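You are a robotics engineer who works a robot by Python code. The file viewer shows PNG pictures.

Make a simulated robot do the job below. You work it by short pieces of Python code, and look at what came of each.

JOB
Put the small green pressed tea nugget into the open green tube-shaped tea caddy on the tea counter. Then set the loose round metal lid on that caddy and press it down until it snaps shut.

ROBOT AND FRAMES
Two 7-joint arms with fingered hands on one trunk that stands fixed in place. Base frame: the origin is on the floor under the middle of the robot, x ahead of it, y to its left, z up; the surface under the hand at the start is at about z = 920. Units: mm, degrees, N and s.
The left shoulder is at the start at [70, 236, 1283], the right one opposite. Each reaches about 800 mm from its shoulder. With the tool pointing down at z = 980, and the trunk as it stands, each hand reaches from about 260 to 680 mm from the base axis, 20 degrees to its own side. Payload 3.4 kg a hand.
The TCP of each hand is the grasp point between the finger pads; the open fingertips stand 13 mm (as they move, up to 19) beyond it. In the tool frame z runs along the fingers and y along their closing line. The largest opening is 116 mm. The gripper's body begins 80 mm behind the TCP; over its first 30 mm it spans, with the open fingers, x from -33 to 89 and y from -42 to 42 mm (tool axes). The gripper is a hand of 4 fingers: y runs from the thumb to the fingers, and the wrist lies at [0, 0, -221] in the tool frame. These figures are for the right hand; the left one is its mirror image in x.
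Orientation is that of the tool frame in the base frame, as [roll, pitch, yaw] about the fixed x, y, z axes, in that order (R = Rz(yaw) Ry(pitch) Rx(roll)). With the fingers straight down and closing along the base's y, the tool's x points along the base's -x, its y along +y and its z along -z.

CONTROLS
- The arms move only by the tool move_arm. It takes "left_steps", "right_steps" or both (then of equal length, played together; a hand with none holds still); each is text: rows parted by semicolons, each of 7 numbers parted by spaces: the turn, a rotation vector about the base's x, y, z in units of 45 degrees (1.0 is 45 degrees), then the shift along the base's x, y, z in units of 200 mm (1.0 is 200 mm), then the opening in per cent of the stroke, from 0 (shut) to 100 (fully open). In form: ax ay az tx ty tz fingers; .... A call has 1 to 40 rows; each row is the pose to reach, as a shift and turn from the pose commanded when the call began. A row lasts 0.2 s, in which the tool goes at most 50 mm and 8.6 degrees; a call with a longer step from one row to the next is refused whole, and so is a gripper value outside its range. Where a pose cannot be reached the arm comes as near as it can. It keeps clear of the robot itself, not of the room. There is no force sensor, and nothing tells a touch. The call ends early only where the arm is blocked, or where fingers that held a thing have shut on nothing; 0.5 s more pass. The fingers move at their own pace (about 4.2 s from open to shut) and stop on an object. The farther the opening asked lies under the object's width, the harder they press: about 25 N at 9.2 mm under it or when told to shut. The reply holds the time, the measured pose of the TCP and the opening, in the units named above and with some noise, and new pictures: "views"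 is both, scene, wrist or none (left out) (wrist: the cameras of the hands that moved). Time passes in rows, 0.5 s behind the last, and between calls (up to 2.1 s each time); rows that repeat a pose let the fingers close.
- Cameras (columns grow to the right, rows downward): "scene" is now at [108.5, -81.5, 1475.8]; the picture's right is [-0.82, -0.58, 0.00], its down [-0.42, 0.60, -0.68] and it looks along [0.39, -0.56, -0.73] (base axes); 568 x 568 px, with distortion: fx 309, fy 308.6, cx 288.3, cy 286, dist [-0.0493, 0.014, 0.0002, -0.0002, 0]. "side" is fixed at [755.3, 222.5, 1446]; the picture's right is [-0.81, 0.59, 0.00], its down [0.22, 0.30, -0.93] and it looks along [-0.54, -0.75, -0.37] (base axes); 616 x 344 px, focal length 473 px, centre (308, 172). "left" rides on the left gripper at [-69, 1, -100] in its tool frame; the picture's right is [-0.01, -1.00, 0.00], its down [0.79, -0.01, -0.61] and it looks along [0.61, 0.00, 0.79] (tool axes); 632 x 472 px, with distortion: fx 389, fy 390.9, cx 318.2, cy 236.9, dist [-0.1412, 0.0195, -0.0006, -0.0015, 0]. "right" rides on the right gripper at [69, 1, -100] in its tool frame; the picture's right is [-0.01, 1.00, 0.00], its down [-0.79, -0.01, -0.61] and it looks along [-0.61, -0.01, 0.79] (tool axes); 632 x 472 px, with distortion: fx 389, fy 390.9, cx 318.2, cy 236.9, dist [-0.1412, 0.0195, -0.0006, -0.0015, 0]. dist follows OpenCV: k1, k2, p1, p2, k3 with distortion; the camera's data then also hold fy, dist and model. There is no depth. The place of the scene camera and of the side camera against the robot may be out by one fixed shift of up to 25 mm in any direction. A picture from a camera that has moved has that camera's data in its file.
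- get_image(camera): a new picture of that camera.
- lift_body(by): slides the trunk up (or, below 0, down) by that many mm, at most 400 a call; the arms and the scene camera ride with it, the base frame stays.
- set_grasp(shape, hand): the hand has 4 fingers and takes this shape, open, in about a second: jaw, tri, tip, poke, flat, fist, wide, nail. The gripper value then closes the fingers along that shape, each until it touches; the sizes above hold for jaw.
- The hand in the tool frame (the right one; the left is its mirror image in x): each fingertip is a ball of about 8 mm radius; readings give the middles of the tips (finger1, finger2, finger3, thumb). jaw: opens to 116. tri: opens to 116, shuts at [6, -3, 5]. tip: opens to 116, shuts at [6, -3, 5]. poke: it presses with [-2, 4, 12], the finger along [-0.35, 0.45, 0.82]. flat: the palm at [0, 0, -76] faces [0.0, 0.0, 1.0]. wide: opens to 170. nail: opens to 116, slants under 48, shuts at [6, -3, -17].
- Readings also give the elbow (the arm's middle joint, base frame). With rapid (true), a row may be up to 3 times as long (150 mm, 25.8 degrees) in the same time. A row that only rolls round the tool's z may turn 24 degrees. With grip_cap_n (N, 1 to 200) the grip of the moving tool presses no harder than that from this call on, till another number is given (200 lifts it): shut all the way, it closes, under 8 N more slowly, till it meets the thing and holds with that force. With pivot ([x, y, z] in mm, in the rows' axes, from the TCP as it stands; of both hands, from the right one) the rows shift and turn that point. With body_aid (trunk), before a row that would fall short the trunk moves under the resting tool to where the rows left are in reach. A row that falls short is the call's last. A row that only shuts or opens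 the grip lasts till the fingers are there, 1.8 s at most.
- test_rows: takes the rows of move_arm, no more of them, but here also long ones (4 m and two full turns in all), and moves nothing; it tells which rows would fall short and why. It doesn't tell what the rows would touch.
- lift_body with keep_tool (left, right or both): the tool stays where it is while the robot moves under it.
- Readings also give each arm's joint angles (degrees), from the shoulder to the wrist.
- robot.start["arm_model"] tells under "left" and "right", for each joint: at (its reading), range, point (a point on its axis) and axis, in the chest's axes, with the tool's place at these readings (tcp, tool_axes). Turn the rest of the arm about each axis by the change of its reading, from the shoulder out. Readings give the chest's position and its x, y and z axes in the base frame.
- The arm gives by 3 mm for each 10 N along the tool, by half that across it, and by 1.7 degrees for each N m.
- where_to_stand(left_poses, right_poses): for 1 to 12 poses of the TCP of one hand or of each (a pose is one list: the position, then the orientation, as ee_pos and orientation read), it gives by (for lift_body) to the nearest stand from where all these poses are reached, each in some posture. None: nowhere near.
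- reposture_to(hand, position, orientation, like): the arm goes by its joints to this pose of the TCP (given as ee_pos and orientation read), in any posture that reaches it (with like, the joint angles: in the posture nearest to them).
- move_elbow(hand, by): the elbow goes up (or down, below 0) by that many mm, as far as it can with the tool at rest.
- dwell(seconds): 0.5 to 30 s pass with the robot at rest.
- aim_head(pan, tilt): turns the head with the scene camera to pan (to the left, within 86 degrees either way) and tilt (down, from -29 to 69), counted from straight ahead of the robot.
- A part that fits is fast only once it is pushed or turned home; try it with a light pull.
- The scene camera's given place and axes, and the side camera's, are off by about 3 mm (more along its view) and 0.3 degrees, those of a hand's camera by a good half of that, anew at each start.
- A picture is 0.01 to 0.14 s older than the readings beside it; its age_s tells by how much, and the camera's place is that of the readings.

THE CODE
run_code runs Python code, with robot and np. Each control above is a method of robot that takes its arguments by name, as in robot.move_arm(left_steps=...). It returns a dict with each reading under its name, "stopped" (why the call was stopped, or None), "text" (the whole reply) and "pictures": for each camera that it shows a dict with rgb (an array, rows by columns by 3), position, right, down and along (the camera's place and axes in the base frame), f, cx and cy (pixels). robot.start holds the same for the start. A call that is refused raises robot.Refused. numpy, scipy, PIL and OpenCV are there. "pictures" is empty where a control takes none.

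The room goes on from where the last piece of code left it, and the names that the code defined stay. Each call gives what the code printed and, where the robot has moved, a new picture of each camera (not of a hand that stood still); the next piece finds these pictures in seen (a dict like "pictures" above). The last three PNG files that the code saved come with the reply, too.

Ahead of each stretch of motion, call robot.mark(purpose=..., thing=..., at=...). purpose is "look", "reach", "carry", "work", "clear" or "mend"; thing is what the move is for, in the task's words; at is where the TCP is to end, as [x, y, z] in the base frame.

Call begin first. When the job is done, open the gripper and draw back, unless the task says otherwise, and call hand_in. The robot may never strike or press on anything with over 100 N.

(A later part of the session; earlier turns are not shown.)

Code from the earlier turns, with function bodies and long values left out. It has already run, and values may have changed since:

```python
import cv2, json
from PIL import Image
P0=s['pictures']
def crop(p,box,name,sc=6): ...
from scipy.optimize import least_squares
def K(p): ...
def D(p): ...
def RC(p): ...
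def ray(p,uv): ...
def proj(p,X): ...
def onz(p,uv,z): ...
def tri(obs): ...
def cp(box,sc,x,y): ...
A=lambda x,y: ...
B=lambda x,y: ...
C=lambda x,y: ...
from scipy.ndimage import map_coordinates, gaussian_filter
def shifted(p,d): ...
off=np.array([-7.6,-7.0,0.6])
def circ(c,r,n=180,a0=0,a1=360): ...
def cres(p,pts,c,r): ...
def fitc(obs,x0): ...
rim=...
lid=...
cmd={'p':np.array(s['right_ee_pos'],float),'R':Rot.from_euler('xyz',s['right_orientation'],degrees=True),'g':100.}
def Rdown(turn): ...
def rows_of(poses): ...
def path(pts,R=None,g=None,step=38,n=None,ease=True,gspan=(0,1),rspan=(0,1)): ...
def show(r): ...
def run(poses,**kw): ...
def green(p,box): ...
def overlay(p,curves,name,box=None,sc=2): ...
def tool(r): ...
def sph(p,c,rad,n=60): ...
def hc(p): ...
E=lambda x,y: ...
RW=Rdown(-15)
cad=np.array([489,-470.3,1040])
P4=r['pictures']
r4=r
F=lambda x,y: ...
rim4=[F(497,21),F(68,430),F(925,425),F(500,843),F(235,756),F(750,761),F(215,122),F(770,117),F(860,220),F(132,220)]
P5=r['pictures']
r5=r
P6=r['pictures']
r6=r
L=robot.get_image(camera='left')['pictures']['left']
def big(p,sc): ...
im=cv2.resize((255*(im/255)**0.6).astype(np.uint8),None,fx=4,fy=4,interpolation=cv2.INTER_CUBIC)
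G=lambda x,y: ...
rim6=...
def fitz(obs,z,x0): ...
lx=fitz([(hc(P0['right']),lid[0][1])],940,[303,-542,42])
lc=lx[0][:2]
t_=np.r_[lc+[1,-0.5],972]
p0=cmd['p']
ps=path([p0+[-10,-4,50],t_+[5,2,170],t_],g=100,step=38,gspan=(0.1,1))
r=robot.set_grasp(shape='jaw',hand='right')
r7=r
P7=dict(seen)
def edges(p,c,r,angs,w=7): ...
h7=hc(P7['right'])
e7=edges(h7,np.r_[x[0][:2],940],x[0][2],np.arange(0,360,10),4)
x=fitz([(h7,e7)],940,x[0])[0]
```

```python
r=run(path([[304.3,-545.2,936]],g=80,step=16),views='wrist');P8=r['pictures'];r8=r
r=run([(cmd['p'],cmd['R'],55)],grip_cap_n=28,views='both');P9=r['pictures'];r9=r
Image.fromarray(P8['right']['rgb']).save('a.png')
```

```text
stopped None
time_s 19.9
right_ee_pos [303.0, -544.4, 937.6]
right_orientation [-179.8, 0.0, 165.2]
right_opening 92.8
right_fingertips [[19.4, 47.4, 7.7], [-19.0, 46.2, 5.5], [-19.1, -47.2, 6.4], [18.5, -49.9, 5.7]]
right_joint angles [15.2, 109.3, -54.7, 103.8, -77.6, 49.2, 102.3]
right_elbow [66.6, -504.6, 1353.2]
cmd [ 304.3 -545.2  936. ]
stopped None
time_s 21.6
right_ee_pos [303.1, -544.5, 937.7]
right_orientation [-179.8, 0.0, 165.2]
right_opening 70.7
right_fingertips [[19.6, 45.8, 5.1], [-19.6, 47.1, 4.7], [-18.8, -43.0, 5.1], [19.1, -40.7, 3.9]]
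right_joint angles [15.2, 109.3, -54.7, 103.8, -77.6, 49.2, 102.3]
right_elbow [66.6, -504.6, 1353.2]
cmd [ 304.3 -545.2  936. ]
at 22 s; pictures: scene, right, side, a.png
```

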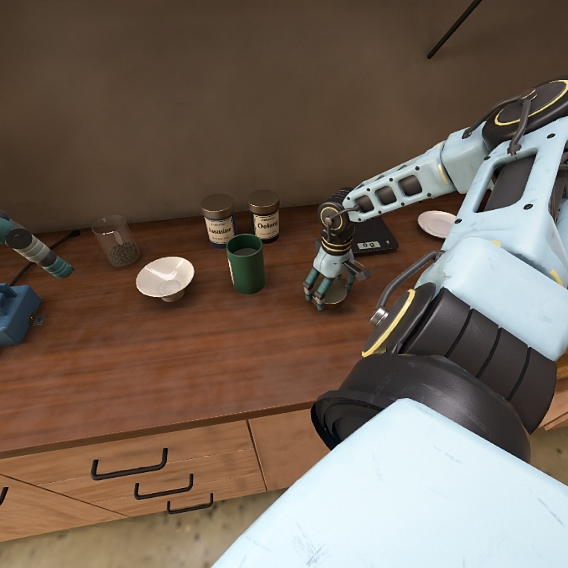

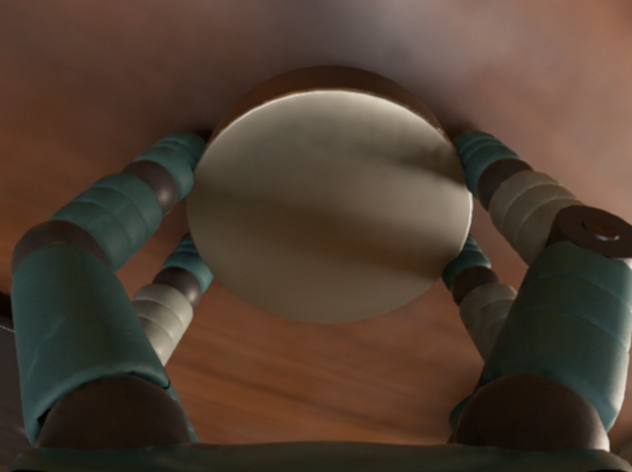

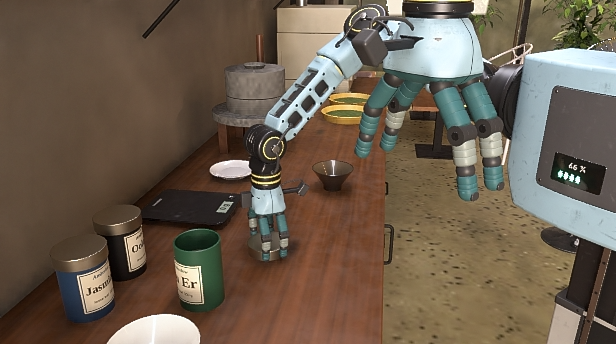

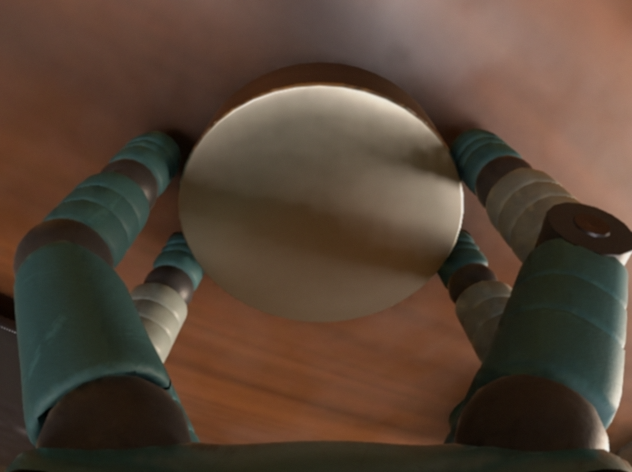

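```python
def intool(p,r):
    tp,tR=tool(r);q=dict(p);Ri=tR.inv()
    q['position']=Ri.apply(np.array(p['position'])-tp)
    for k in('right','down','along'): q[k]=Ri.apply(p[k])
    return q
def lidfit(p,r,z=-2.5,x0=(0,2,43.5)):
    q=intool(hc(p),r);x=np.array(x0,float)
    for w in (9,4):
        e=edges(q,np.r_[x[:2],z],x[2],np.r_[-50:51:10,85,95,130:231:10,265,275],w)
        f=lambda x:[np.linalg.norm(onz(q,u,z)[:2]-x[:2])-x[2] for u in e]
        s_=least_squares(f,x,loss='soft_l1',f_scale=0.3);x=s_.x
    return x.round(2),np.abs(s_.fun).max().round(2)
print(intool(P9['right'],r9)['position'])
print('before',lidfit(P8['right'],r8,x0=(0,0,43.5)));lt=lidfit(P9['right'],r9);print('held',lt)
cad=np.array([488.4,-470.2,1038.6])
assert abs(lt[0][0])<4 and abs(lt[0][1])<4
t_=cad-RW.apply([lt[0][0],lt[0][1],0])+[1.0,-0.5,0];t_[2]=1080
robot.mark(purpose='carry',thing='loose round metal lid',at=[float(t_[0]),float(t_[1]),1045])
p0=cmd['p']
ps=path([p0+[0,0,120],p0+[0,0,210],t_+[-45,-18,30],t_],step=40)
print(np.array([np.r_[q[0],np.linalg.norm(q[0][:2]-cad[:2])] for q in ps]).round())
r=run(ps,views='both');P10=r['pictures'];r10=r
print(lidfit(P10['right'],r10))
```

```text
[  69.41722315    1.26889367 -101.00504462]
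before (array([-1.73, -0.54, 44.1 ]), np.float64(0.47))
held (array([-2.74,  2.17, 44.05]), np.float64(0.74))
[[ 304. -545.  953.  199.]
 [ 305. -545.  977.  198.]
 [ 306. -544. 1008.  196.]
 [ 312. -542. 1043.  190.]
 [ 327. -536. 1077.  174.]
 [ 356. -524. 1100.  143.]
 [ 391. -510. 1107.  106.]
 [ 423. -497. 1104.   70.]
 [ 451. -486. 1097.   41.]
 [ 473. -478. 1088.   17.]
 [ 486. -472. 1080.    3.]]
stopped None
time_s 24.4
right_ee_pos [483.5, -471.1, 1080.6]
right_orientation [-179.9, -0.1, 165.2]
right_opening 70.5
right_fingertips [[19.6, 45.8, 5.1], [-19.6, 47.1, 4.7], [-18.8, -43.0, 5.1], [19.1, -40.7, 3.9]]
right_joint angles [-38.5, 123.1, 18.2, 82.0, -60.0, 71.1, 108.1]
right_elbow [185.1, -462.2, 1393.0]
cmd [ 486.2 -472.1 1080. ]
(array([-3.57,  0.95, 44.37]), np.float64(1.21))
at 24 s; pictures: scene, right, side
```

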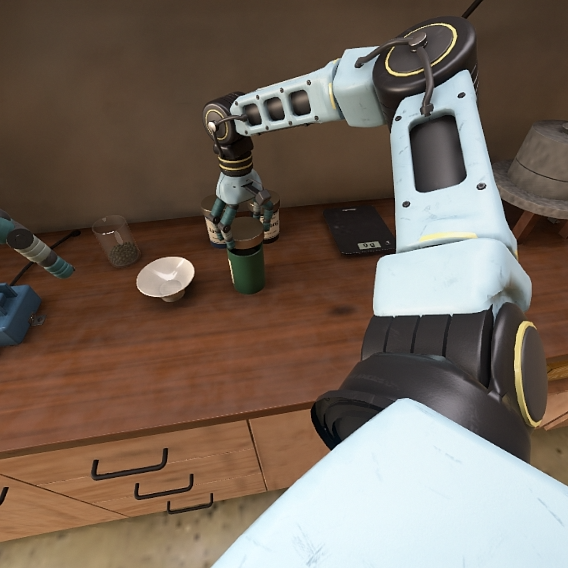

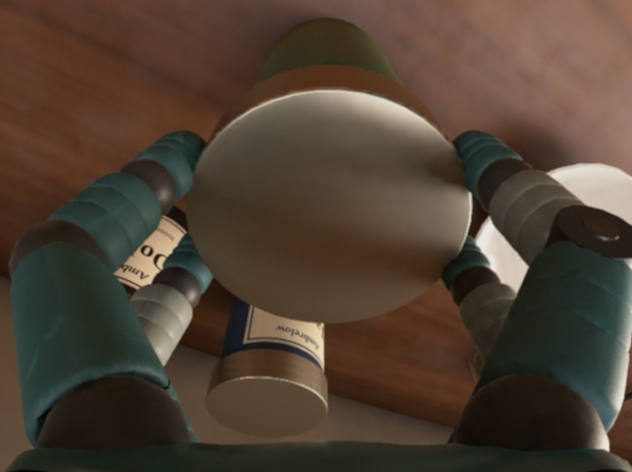

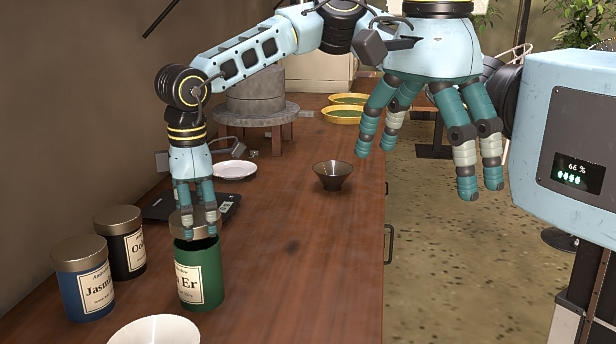

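```python
for p,r_ in ((P4,r4),(P5,r5),(P6,r6),(P7,r7),(P8,r8),(P9,r9),(P10,r10)): print(intool(p['right'],r_)['position'].round(2),intool(p['right'],r_)['along'].round(4),p['right']['position'])
def avg(cam,n=6):
    ps=[robot.get_image(camera=cam)['pictures'][cam] for _ in range(n)]
    q=dict(ps[0]);q['rgb']=np.mean([np.asarray(p['rgb'],float) for p in ps],0)
    print(cam,np.std([p['position'] for p in ps],0));return q
sd=shifted(avg('side'),off);h10=hc(avg('right',3))
crop(sd,(155,195,245,285),'a.png',12)
tp,tR=tool(r10)
zl=tp[2]+2.5
e=edges(h10,np.r_[487,-470,zl],44,np.r_[-50:51:10,85,95,130:231:10,265,275]-15,7)
x=fitz([(h10,e)],zl,[487,-470,44]);print(x)
overlay(h10,[circ(np.r_[x[0][:2],zl],x[0][2],72),circ(np.r_[x[0][:2],zl-21],x[0][2],72)]+[circ(np.r_[cad[:2],z],40.3,72) for z in(1038.6,1000,960,919.5)],'b.png',(170,0,490,330),3)
crop(h10,(220,0,440,120),'c.png',5)
```

```text
[ 6.699e+01 -6.000e-02 -1.006e+02] [-0.6064 -0.0067  0.7951] [ 437.2 -456.9 1180.5]
[  68.45    0.47 -100.52] [-0.6064 -0.0061  0.7953] [ 436.6 -457.  1155.9]
[  68.45    0.47 -100.52] [-0.6066 -0.0061  0.7951] [ 436.5 -457.  1155.9]
[  70.16    0.56 -101.1 ] [-0.6092 -0.0041  0.793 ] [ 235.  -526.9 1074.3]
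[  69.29    1.2  -101.1 ] [-0.6069 -0.0061  0.7947] [ 236.4 -525.2 1038.7]
[  69.42    1.27 -101.01] [-0.6074 -0.0064  0.7943] [ 236.4 -525.2 1038.7]
[  67.95    0.33 -100.88] [-0.6075 -0.0078  0.7943] [ 418.1 -453.3 1181.6]
side [1.13686838e-13 0.00000000e+00 0.00000000e+00]
right [5.68434189e-14 0.00000000e+00 0.00000000e+00]
(array([ 487.55, -471.21,   44.05]), np.float64(0.64))
at 24 s; pictures: a.png, b.png, c.png
```

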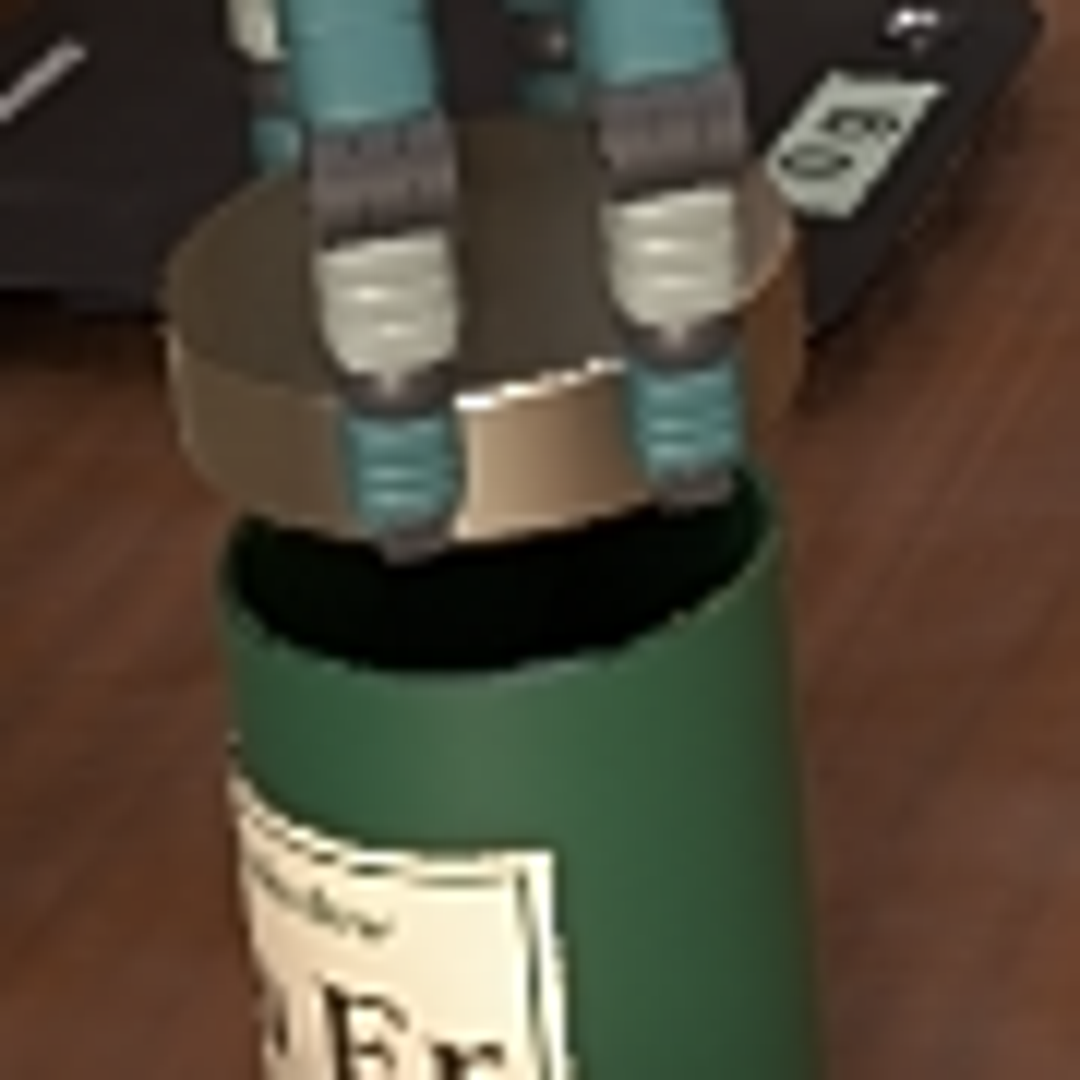

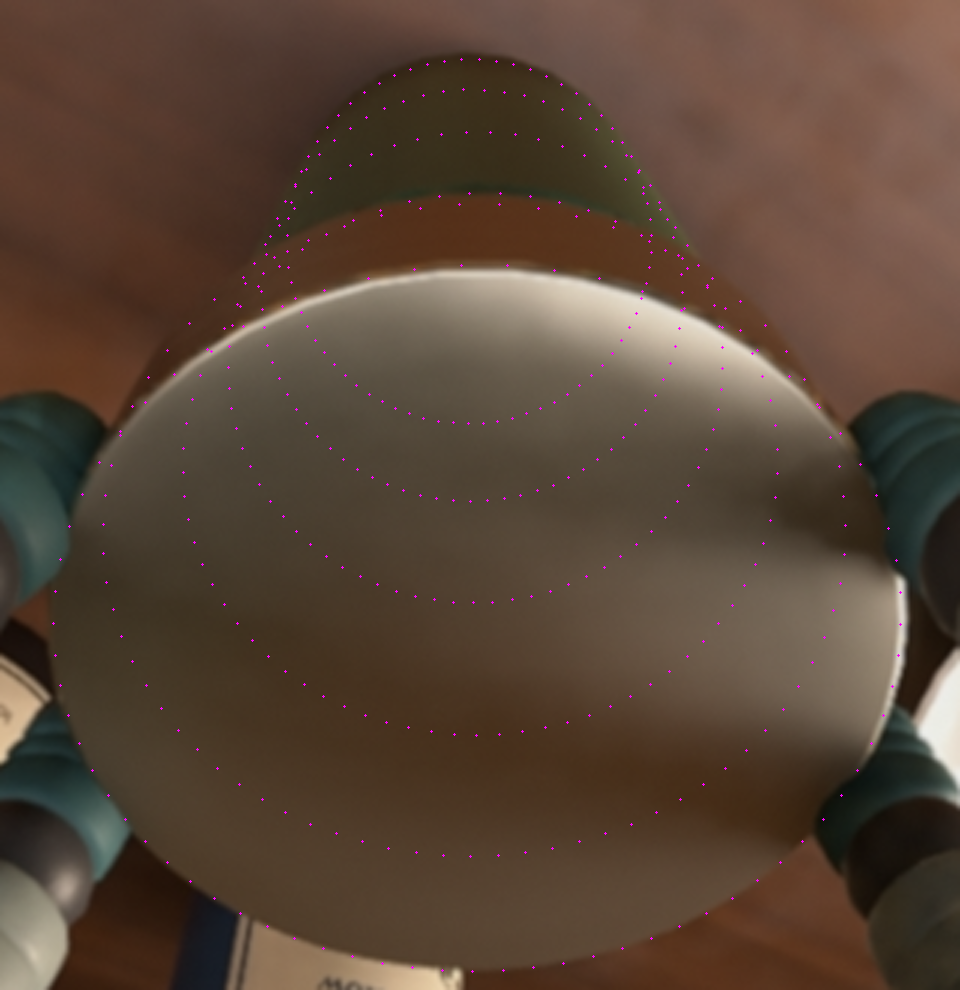

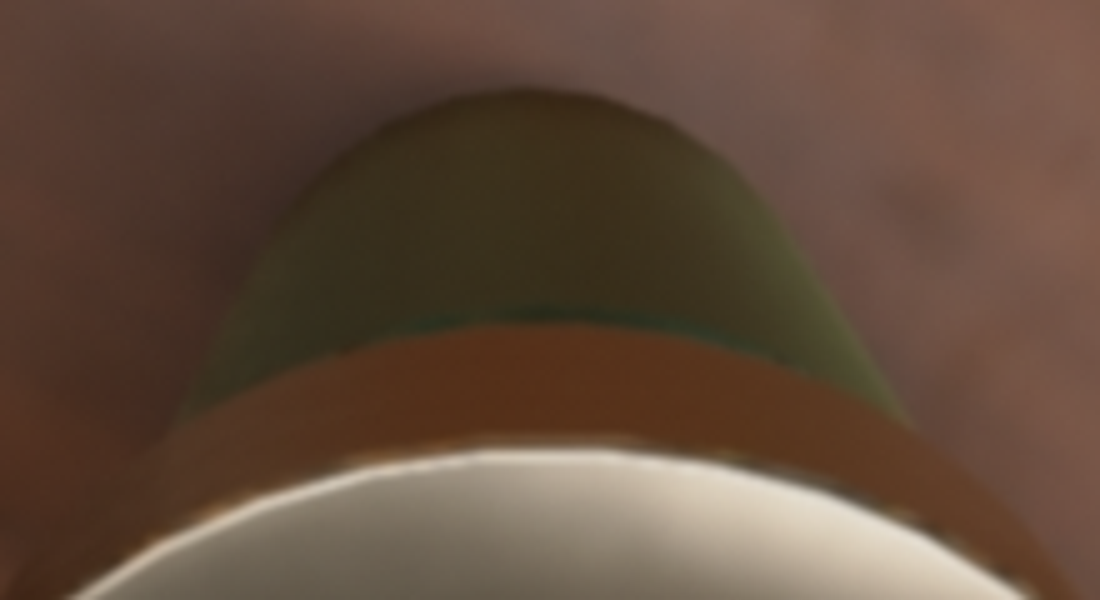

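```python
H=lambda x,y:cp((155,195),12,x,y)
def az(p,u):
    o_,d=ray(p,u);return np.arctan2(d[1],d[0])
dist=np.linalg.norm(sd['position'][:2]-cad[:2]);a0=np.arctan2(*(cad[:2]-sd['position'][:2])[::-1])
for nm,l,rr in (('lid',H(165,320),H(803,250)),('lid',H(178,420),H(810,340)),('cad',H(219,600),H(785,540)),('cad',H(233,720),H(797,700)),('cad',H(262,980),H(820,1000))):
    a,b=(az(sd,l)-a0)*dist,(az(sd,rr)-a0)*dist;print(nm,round((a+b)/2,2),round((a-b)/2,2))
J=lambda x,y:cp((220,0),5,x,y)
dist=np.linalg.norm(h10['position'][:2]-cad[:2]);a0=np.arctan2(*(cad[:2]-h10['position'][:2])[::-1])
for nm,l,rr in (('cad',J(195,385),J(895,395)),('cad',J(245,280),J(820,285))):
    a,b=(az(h10,l)-a0),(az(h10,rr)-a0);print(nm,round((a+b)/2*dist,2),round(np.sin((b-a)/2)*dist,2))
print('rim arc',[np.linalg.norm(onz(h10,u,1038.6)[:2]-cad[:2]).round(2) for u in (J(410,322),J(555,306),J(720,329))])
print('lid arc',[np.linalg.norm(onz(h10,u,zl-21)[:2]-cad[:2]).round(2) for u in (J(200,418),J(350,352),J(555,324),J(760,356),J(905,425))])
```

```text
lid -2.6 43.51
lid -2.66 43.47
cad -1.09 39.37
cad -1.01 39.37
cad -0.8 39.5
cad -0.0 40.87
cad -0.49 40.87
rim arc [np.float64(41.67), np.float64(41.44), np.float64(41.55)]
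lid arc [np.float64(45.9), np.float64(45.85), np.float64(45.58), np.float64(45.28), np.float64(44.84)]
at 24 s; pictures: none, as the robot has not moved
```

```python
r=run(path([[487.4,-471.3,1072],[487.4,-471.3,1066],[487.4,-471.3,1047]],step=9),views='both');P11=r['pictures'];r11=r
print(P11['right']['position'])
sd=shifted(avg('side'),off);crop(sd,(155,195,245,285),'a.png',12)
```

```text
stopped None
time_s 26.0
right_ee_pos [485.9, -470.9, 1048.8]
right_orientation [-179.8, 0.1, 165.1]
right_opening 70.7
right_fingertips [[19.6, 45.8, 5.1], [-19.6, 47.1, 4.7], [-18.8, -43.0, 5.1], [19.1, -40.7, 3.9]]
right_joint angles [-43.2, 123.4, 18.1, 81.9, -60.0, 66.3, 108.2]
right_elbow [200.4, -460.3, 1379.3]
cmd [ 487.4 -471.3 1047. ]
[ 419.9 -452.2 1148.7]
side [1.13686838e-13 0.00000000e+00 0.00000000e+00]
at 26 s; pictures: scene, right, side, a.png
```

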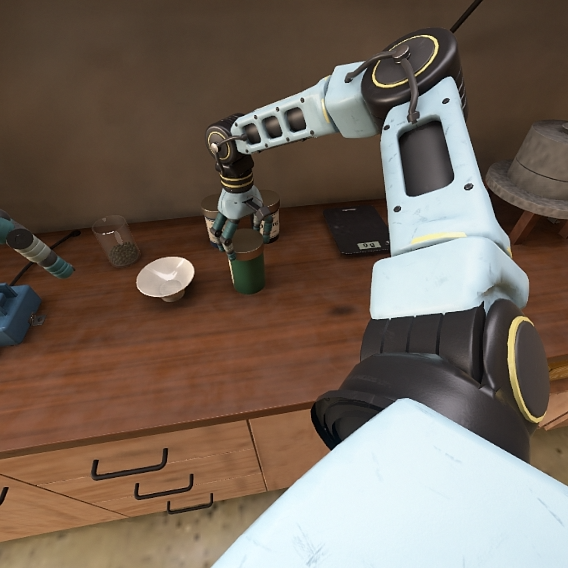

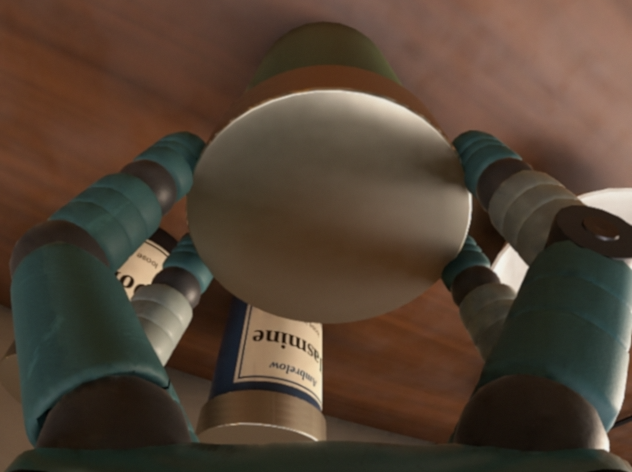

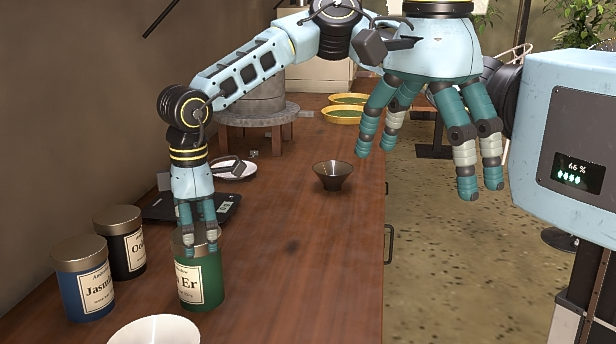

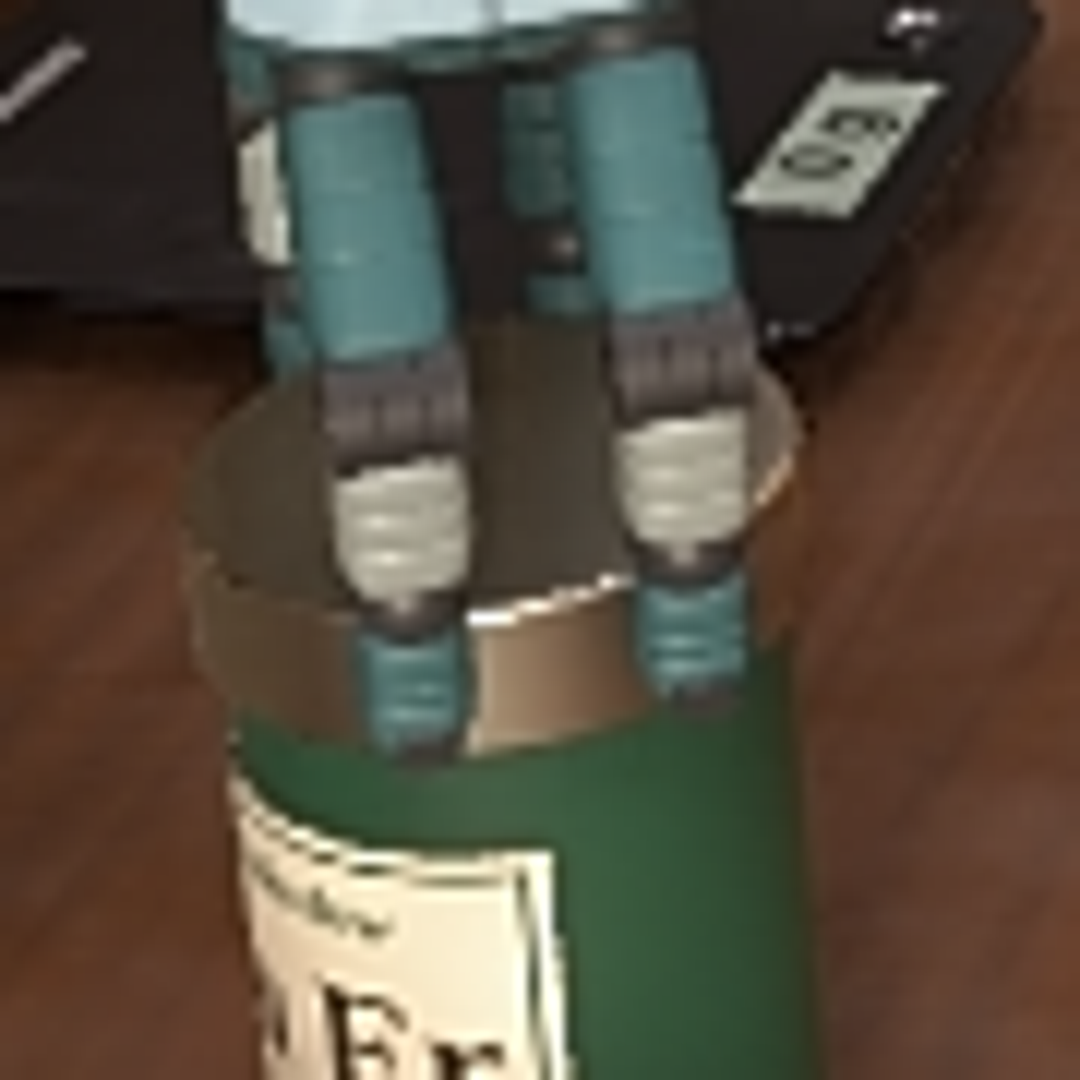

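```python
robot.mark(purpose='work',thing='loose round metal lid',at=[487.4,-471.3,1038])
def state(r):
    p=r['pictures']['right'];dz=p['position'][2]-cmd['p'][2]-101.7
    print('cam',p['position'],'give',round(dz,2),'~N',round(dz/0.3))
    q=hc(p);x=np.array([*(q['position'][:2]+RW.apply([-72,2.5,0])[:2]),q['position'][2]-98.1])
    for w in (12,4):
        e=edges(q,x,44.05,np.r_[-50:51:10,85,95,130:231:10,265,275]-15,w)
        s_=least_squares(lambda x:[np.linalg.norm(onz(q,u,x[2])[:2]-x[:2])-44.05 for u in e],x,loss='soft_l1',f_scale=0.3);x=s_.x
    print('lid top',x.round(2),'res',np.median(np.abs(s_.fun)).round(2))
state(r11)
r=run(path([[487.4,-471.3,1035]],g=48,n=4,ease=False,gspan=(0,0.5)),grip_cap_n=40,views='both');r12=r;state(r)
sd=shifted(avg('side'),off);crop(sd,(155,195,245,285),'a.png',12)
```

```text
cam [ 419.9 -452.2 1148.7] give 0.0 ~N 0
lid top [ 489.76 -470.05 1050.69] res 0.16
stopped None
time_s 27.5
right_ee_pos [487.9, -471.7, 1038.2]
right_orientation [-180.0, 0.2, 165.2]
right_opening 70.3
right_fingertips [[19.6, 45.8, 5.1], [-19.5, 46.0, 4.3], [-18.8, -43.0, 5.1], [19.1, -40.7, 3.9]]
right_joint angles [-44.9, 123.6, 18.3, 81.5, -59.9, 64.7, 108.0]
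right_elbow [201.0, -458.5, 1373.3]
cmd [ 487.4 -471.3 1035. ]
cam [ 420.2 -453.8 1139.2] give 2.5 ~N 8
lid top [ 489.97 -471.8  1041.93] res 0.17
side [1.13686838e-13 0.00000000e+00 0.00000000e+00]
at 27 s; pictures: scene, right, side, a.png
```

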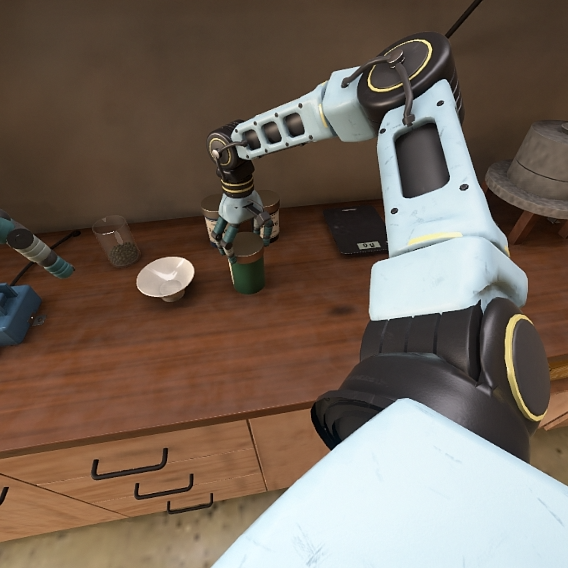

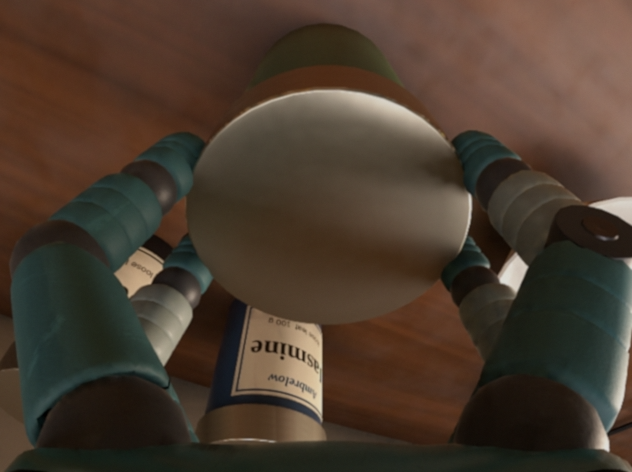

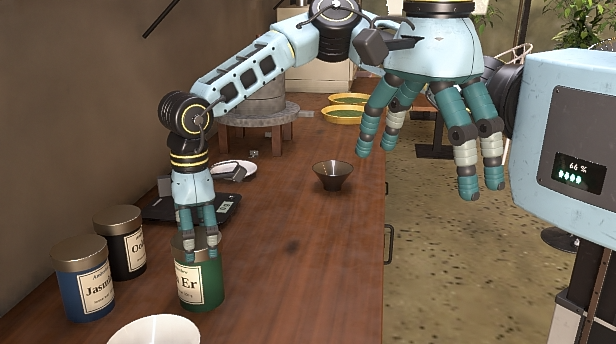

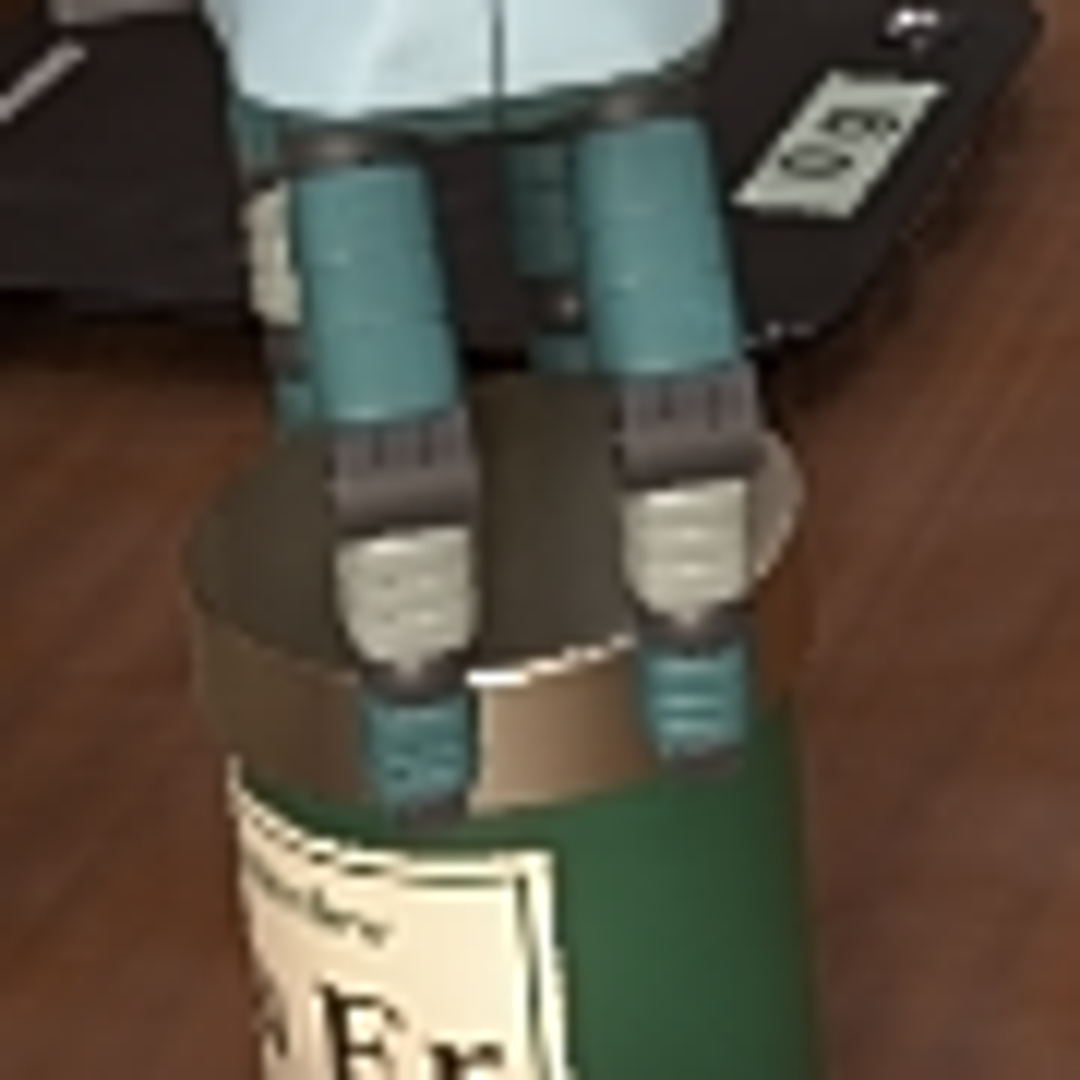

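```python
sd12=sd
r=run(path([[487.0,-471.0,1027]],n=4,ease=False),views='both');r13=r;state(r)
sd=shifted(avg('side'),off);crop(sd,(155,195,245,285),'a.png',12)
```

```text
stopped None
time_s 28.8
right_ee_pos [486.9, -470.9, 1037.0]
right_orientation [-179.8, 0.5, 165.2]
right_opening 70.3
right_fingertips [[18.7, 43.9, 4.8], [-19.5, 46.0, 4.3], [-18.8, -43.0, 5.1], [19.1, -40.7, 3.9]]
right_joint angles [-45.6, 123.7, 18.4, 81.2, -59.8, 64.2, 107.8]
right_elbow [206.0, -458.4, 1373.9]
cmd [ 487. -471. 1027.]
cam [ 418.3 -451.4 1136.5] give 7.8 ~N 26
lid top [ 488.47 -469.77 1040.26] res 0.1
side [1.13686838e-13 0.00000000e+00 0.00000000e+00]
at 29 s; pictures: scene, side, a.png
```

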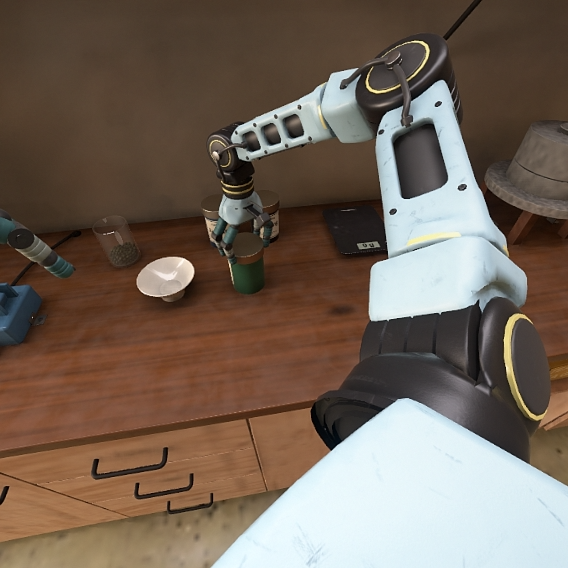

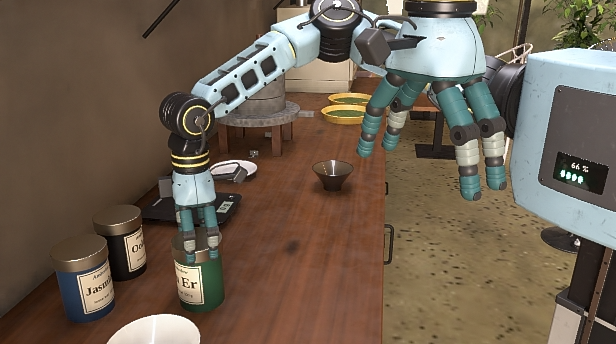

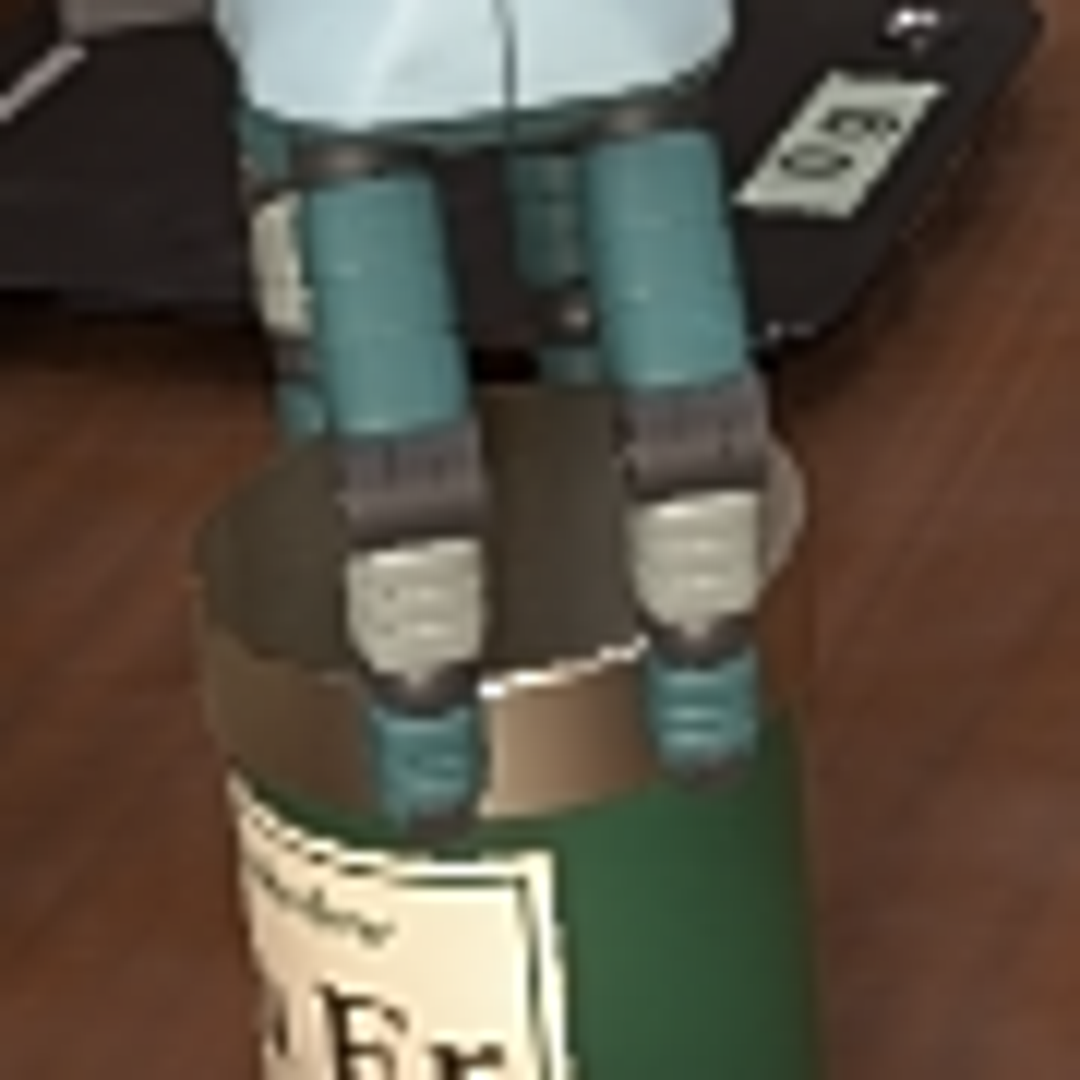

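```python
sd13=sd
r=run(path([[487.0,-471.0,1023]],n=2,ease=False),views='wrist');r14=r;state(r)
sd14=shifted(avg('side'),off)
robot.mark(purpose='work',thing='loose round metal lid (light pull to check)',at=[487,-471,1041])
r=run(path([[487.0,-471.0,1041]],n=5,ease=False),views='wrist');r15=r;state(r)
sd15=shifted(avg('side'),off)
def cr(p): return cv2.resize(np.asarray(p['rgb']).astype(np.uint8)[215:320,165:232],None,fx=7,fy=7,interpolation=cv2.INTER_CUBIC)
Image.fromarray(np.hstack([cr(sd13),cr(sd14),cr(sd15)])).save('a.png')
def shift(a,b,box):
    A_=np.asarray(a['rgb'],float).mean(2);B_=np.asarray(b['rgb'],float).mean(2)
    A_=gaussian_filter(A_,1);B_=gaussian_filter(B_,1)
    yy,xx=np.mgrid[box[1]:box[3],box[0]:box[2]]
    best=min((least_squares(lambda d:(d[2]*map_coordinates(B_,[yy+d[1],xx+d[0]],order=1)-A_[yy,xx]).ravel(),[0.01,y0,1]) for y0 in(0.01,-2.1)),key=lambda s:s.cost)
    return best.x.round(2)
print('label',shift(sd13,sd14,(174,275,210,313)),shift(sd13,sd15,(174,275,210,313)))
```

```text
stopped None
time_s 29.7
right_ee_pos [487.1, -470.8, 1036.7]
right_orientation [-179.7, 0.6, 165.2]
right_opening 70.3
right_fingertips [[18.7, 43.9, 4.8], [-19.5, 46.0, 4.3], [-18.8, -43.0, 5.1], [19.1, -40.7, 3.9]]
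right_joint angles [-46.3, 124.0, 18.7, 80.6, -59.4, 64.0, 107.5]
right_elbow [204.9, -459.3, 1373.2]
cmd [ 487. -471. 1023.]
cam [ 418.3 -451.3 1136.2] give 11.5 ~N 38
lid top [ 488.54 -469.75 1040.31] res 0.11
side [1.13686838e-13 0.00000000e+00 0.00000000e+00]
stopped None
time_s 31.3
right_ee_pos [486.2, -472.0, 1040.9]
right_orientation [-179.7, 0.1, 165.0]
right_opening 70.3
right_fingertips [[18.7, 43.9, 4.8], [-19.5, 46.0, 4.3], [-18.8, -43.0, 5.1], [19.1, -40.7, 3.9]]
right_joint angles [-44.0, 123.7, 17.7, 82.0, -59.7, 65.1, 108.3]
right_elbow [199.9, -461.4, 1377.0]
cmd [ 487. -471. 1041.]
cam [ 420.3 -452.  1141.7] give -1.0 ~N -3
lid top [ 489.79 -470.05 1043.59] res 0.19
side [1.13686838e-13 0.00000000e+00 0.00000000e+00]
label [-0.03  0.05  1.  ] [ 0.11 -1.63  0.97]
at 31 s; pictures: scene, right, side, a.png
```

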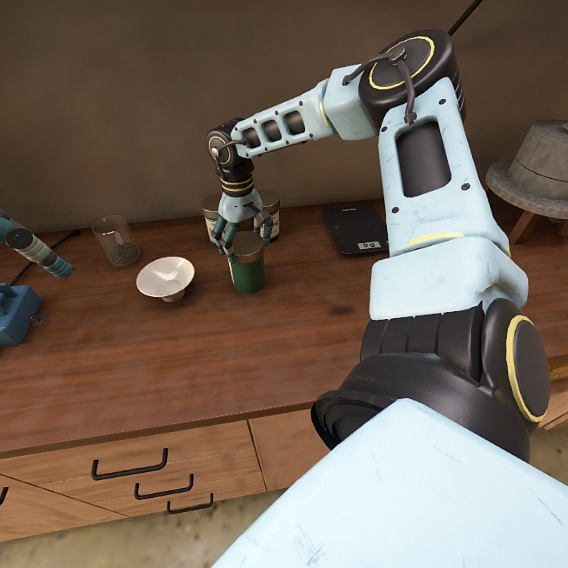

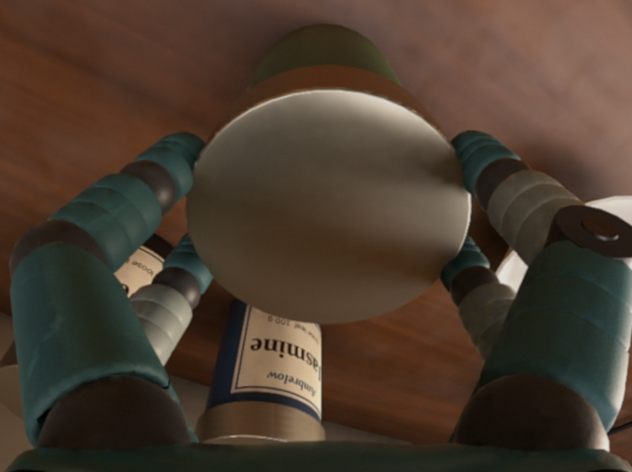

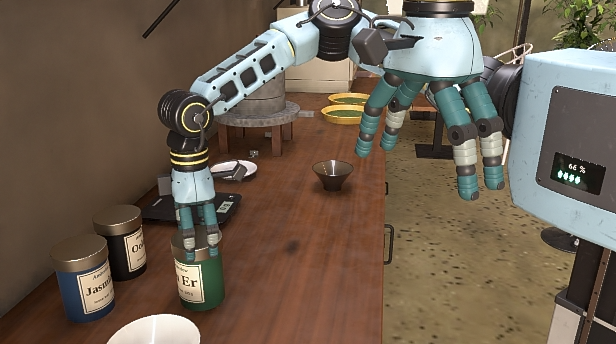

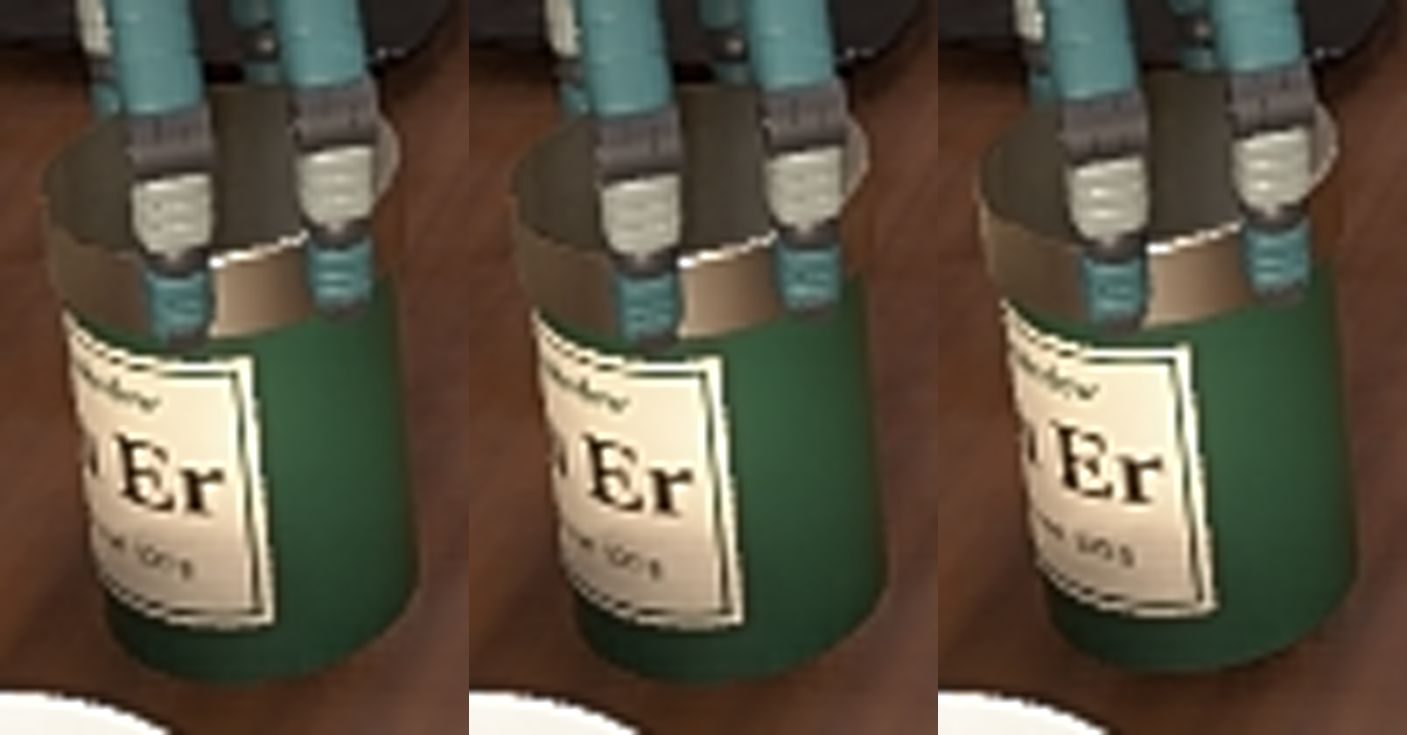

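```python
robot.mark(purpose='carry',thing='green tube-shaped tea caddy',at=[487,-471,1036])
r=run(path([[486.6,-471.0,1035.8]],n=2,ease=False))
robot.mark(purpose='clear',thing='loose round metal lid',at=[430,-430,1180])
ps=[(cmd['p'].copy(),cmd['R'],92)]
g0=cmd['g'];cmd['g']=92
ps+=path([[486.6,-471,1100],[486.6,-471,1140],[430,-430,1180]],g=100,step=36);cmd['g']=g0
r=run(ps,views='both')
sdf=avg('side');crop(sdf,(30,170,310,344),'a.png',4)
print('label vs start',shift(P0['side'],sdf,(174,275,210,313)))
```

```text
stopped None
time_s 32.0
right_ee_pos [486.6, -470.2, 1037.2]
right_orientation [-179.7, 0.1, 165.0]
right_opening 70.3
right_fingertips [[18.7, 43.9, 4.8], [-19.5, 46.0, 4.3], [-18.8, -43.0, 5.1], [19.1, -40.7, 3.9]]
right_joint angles [-44.4, 123.7, 17.7, 82.0, -59.7, 64.6, 108.3]
right_elbow [197.5, -458.7, 1379.1]
cmd [ 486.6 -471.  1035.8]
stopped None
time_s 35.2
right_ee_pos [430.8, -429.1, 1181.0]
right_orientation [-179.7, 0.1, 165.1]
right_opening 114.2
right_fingertips [[18.6, 65.6, 4.2], [-19.2, 66.8, 3.3], [-19.4, -66.0, 3.4], [18.3, -66.1, 4.1]]
right_joint angles [-11.6, 119.0, 13.1, 98.2, -62.2, 85.9, 118.4]
right_elbow [122.7, -473.1, 1409.2]
cmd [ 430. -430. 1180.]
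side [1.13686838e-13 0.00000000e+00 0.00000000e+00]
label vs start [0.28 0.16 1.01]
at 35 s; pictures: scene, right, side, a.png
```

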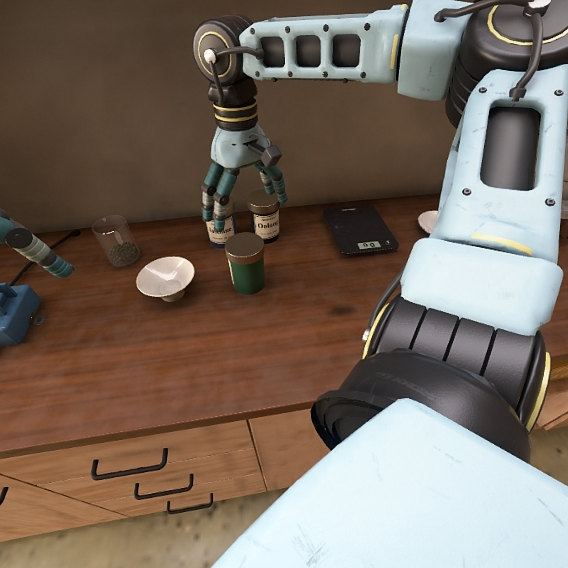

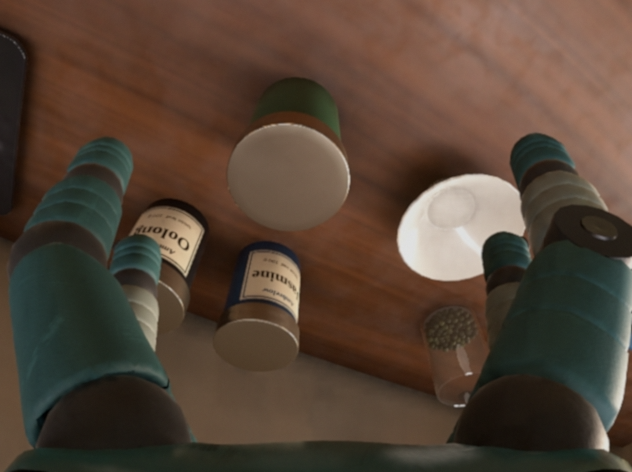

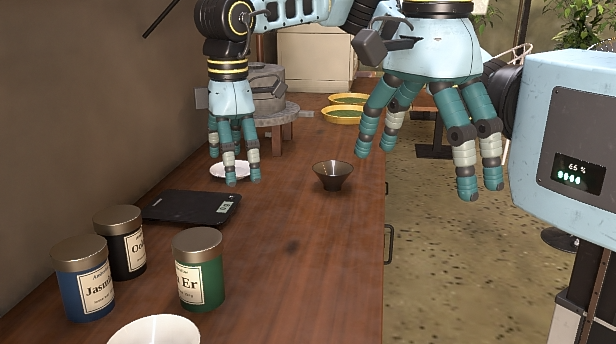

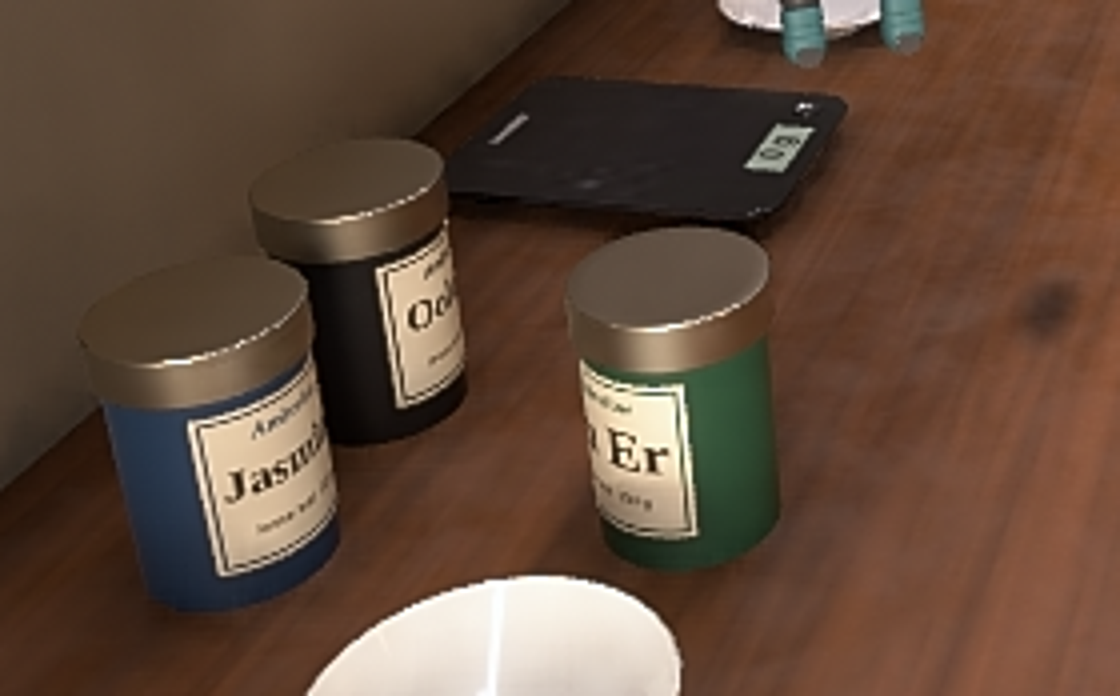

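Request:
hand_in()

```text
Handed in.
```

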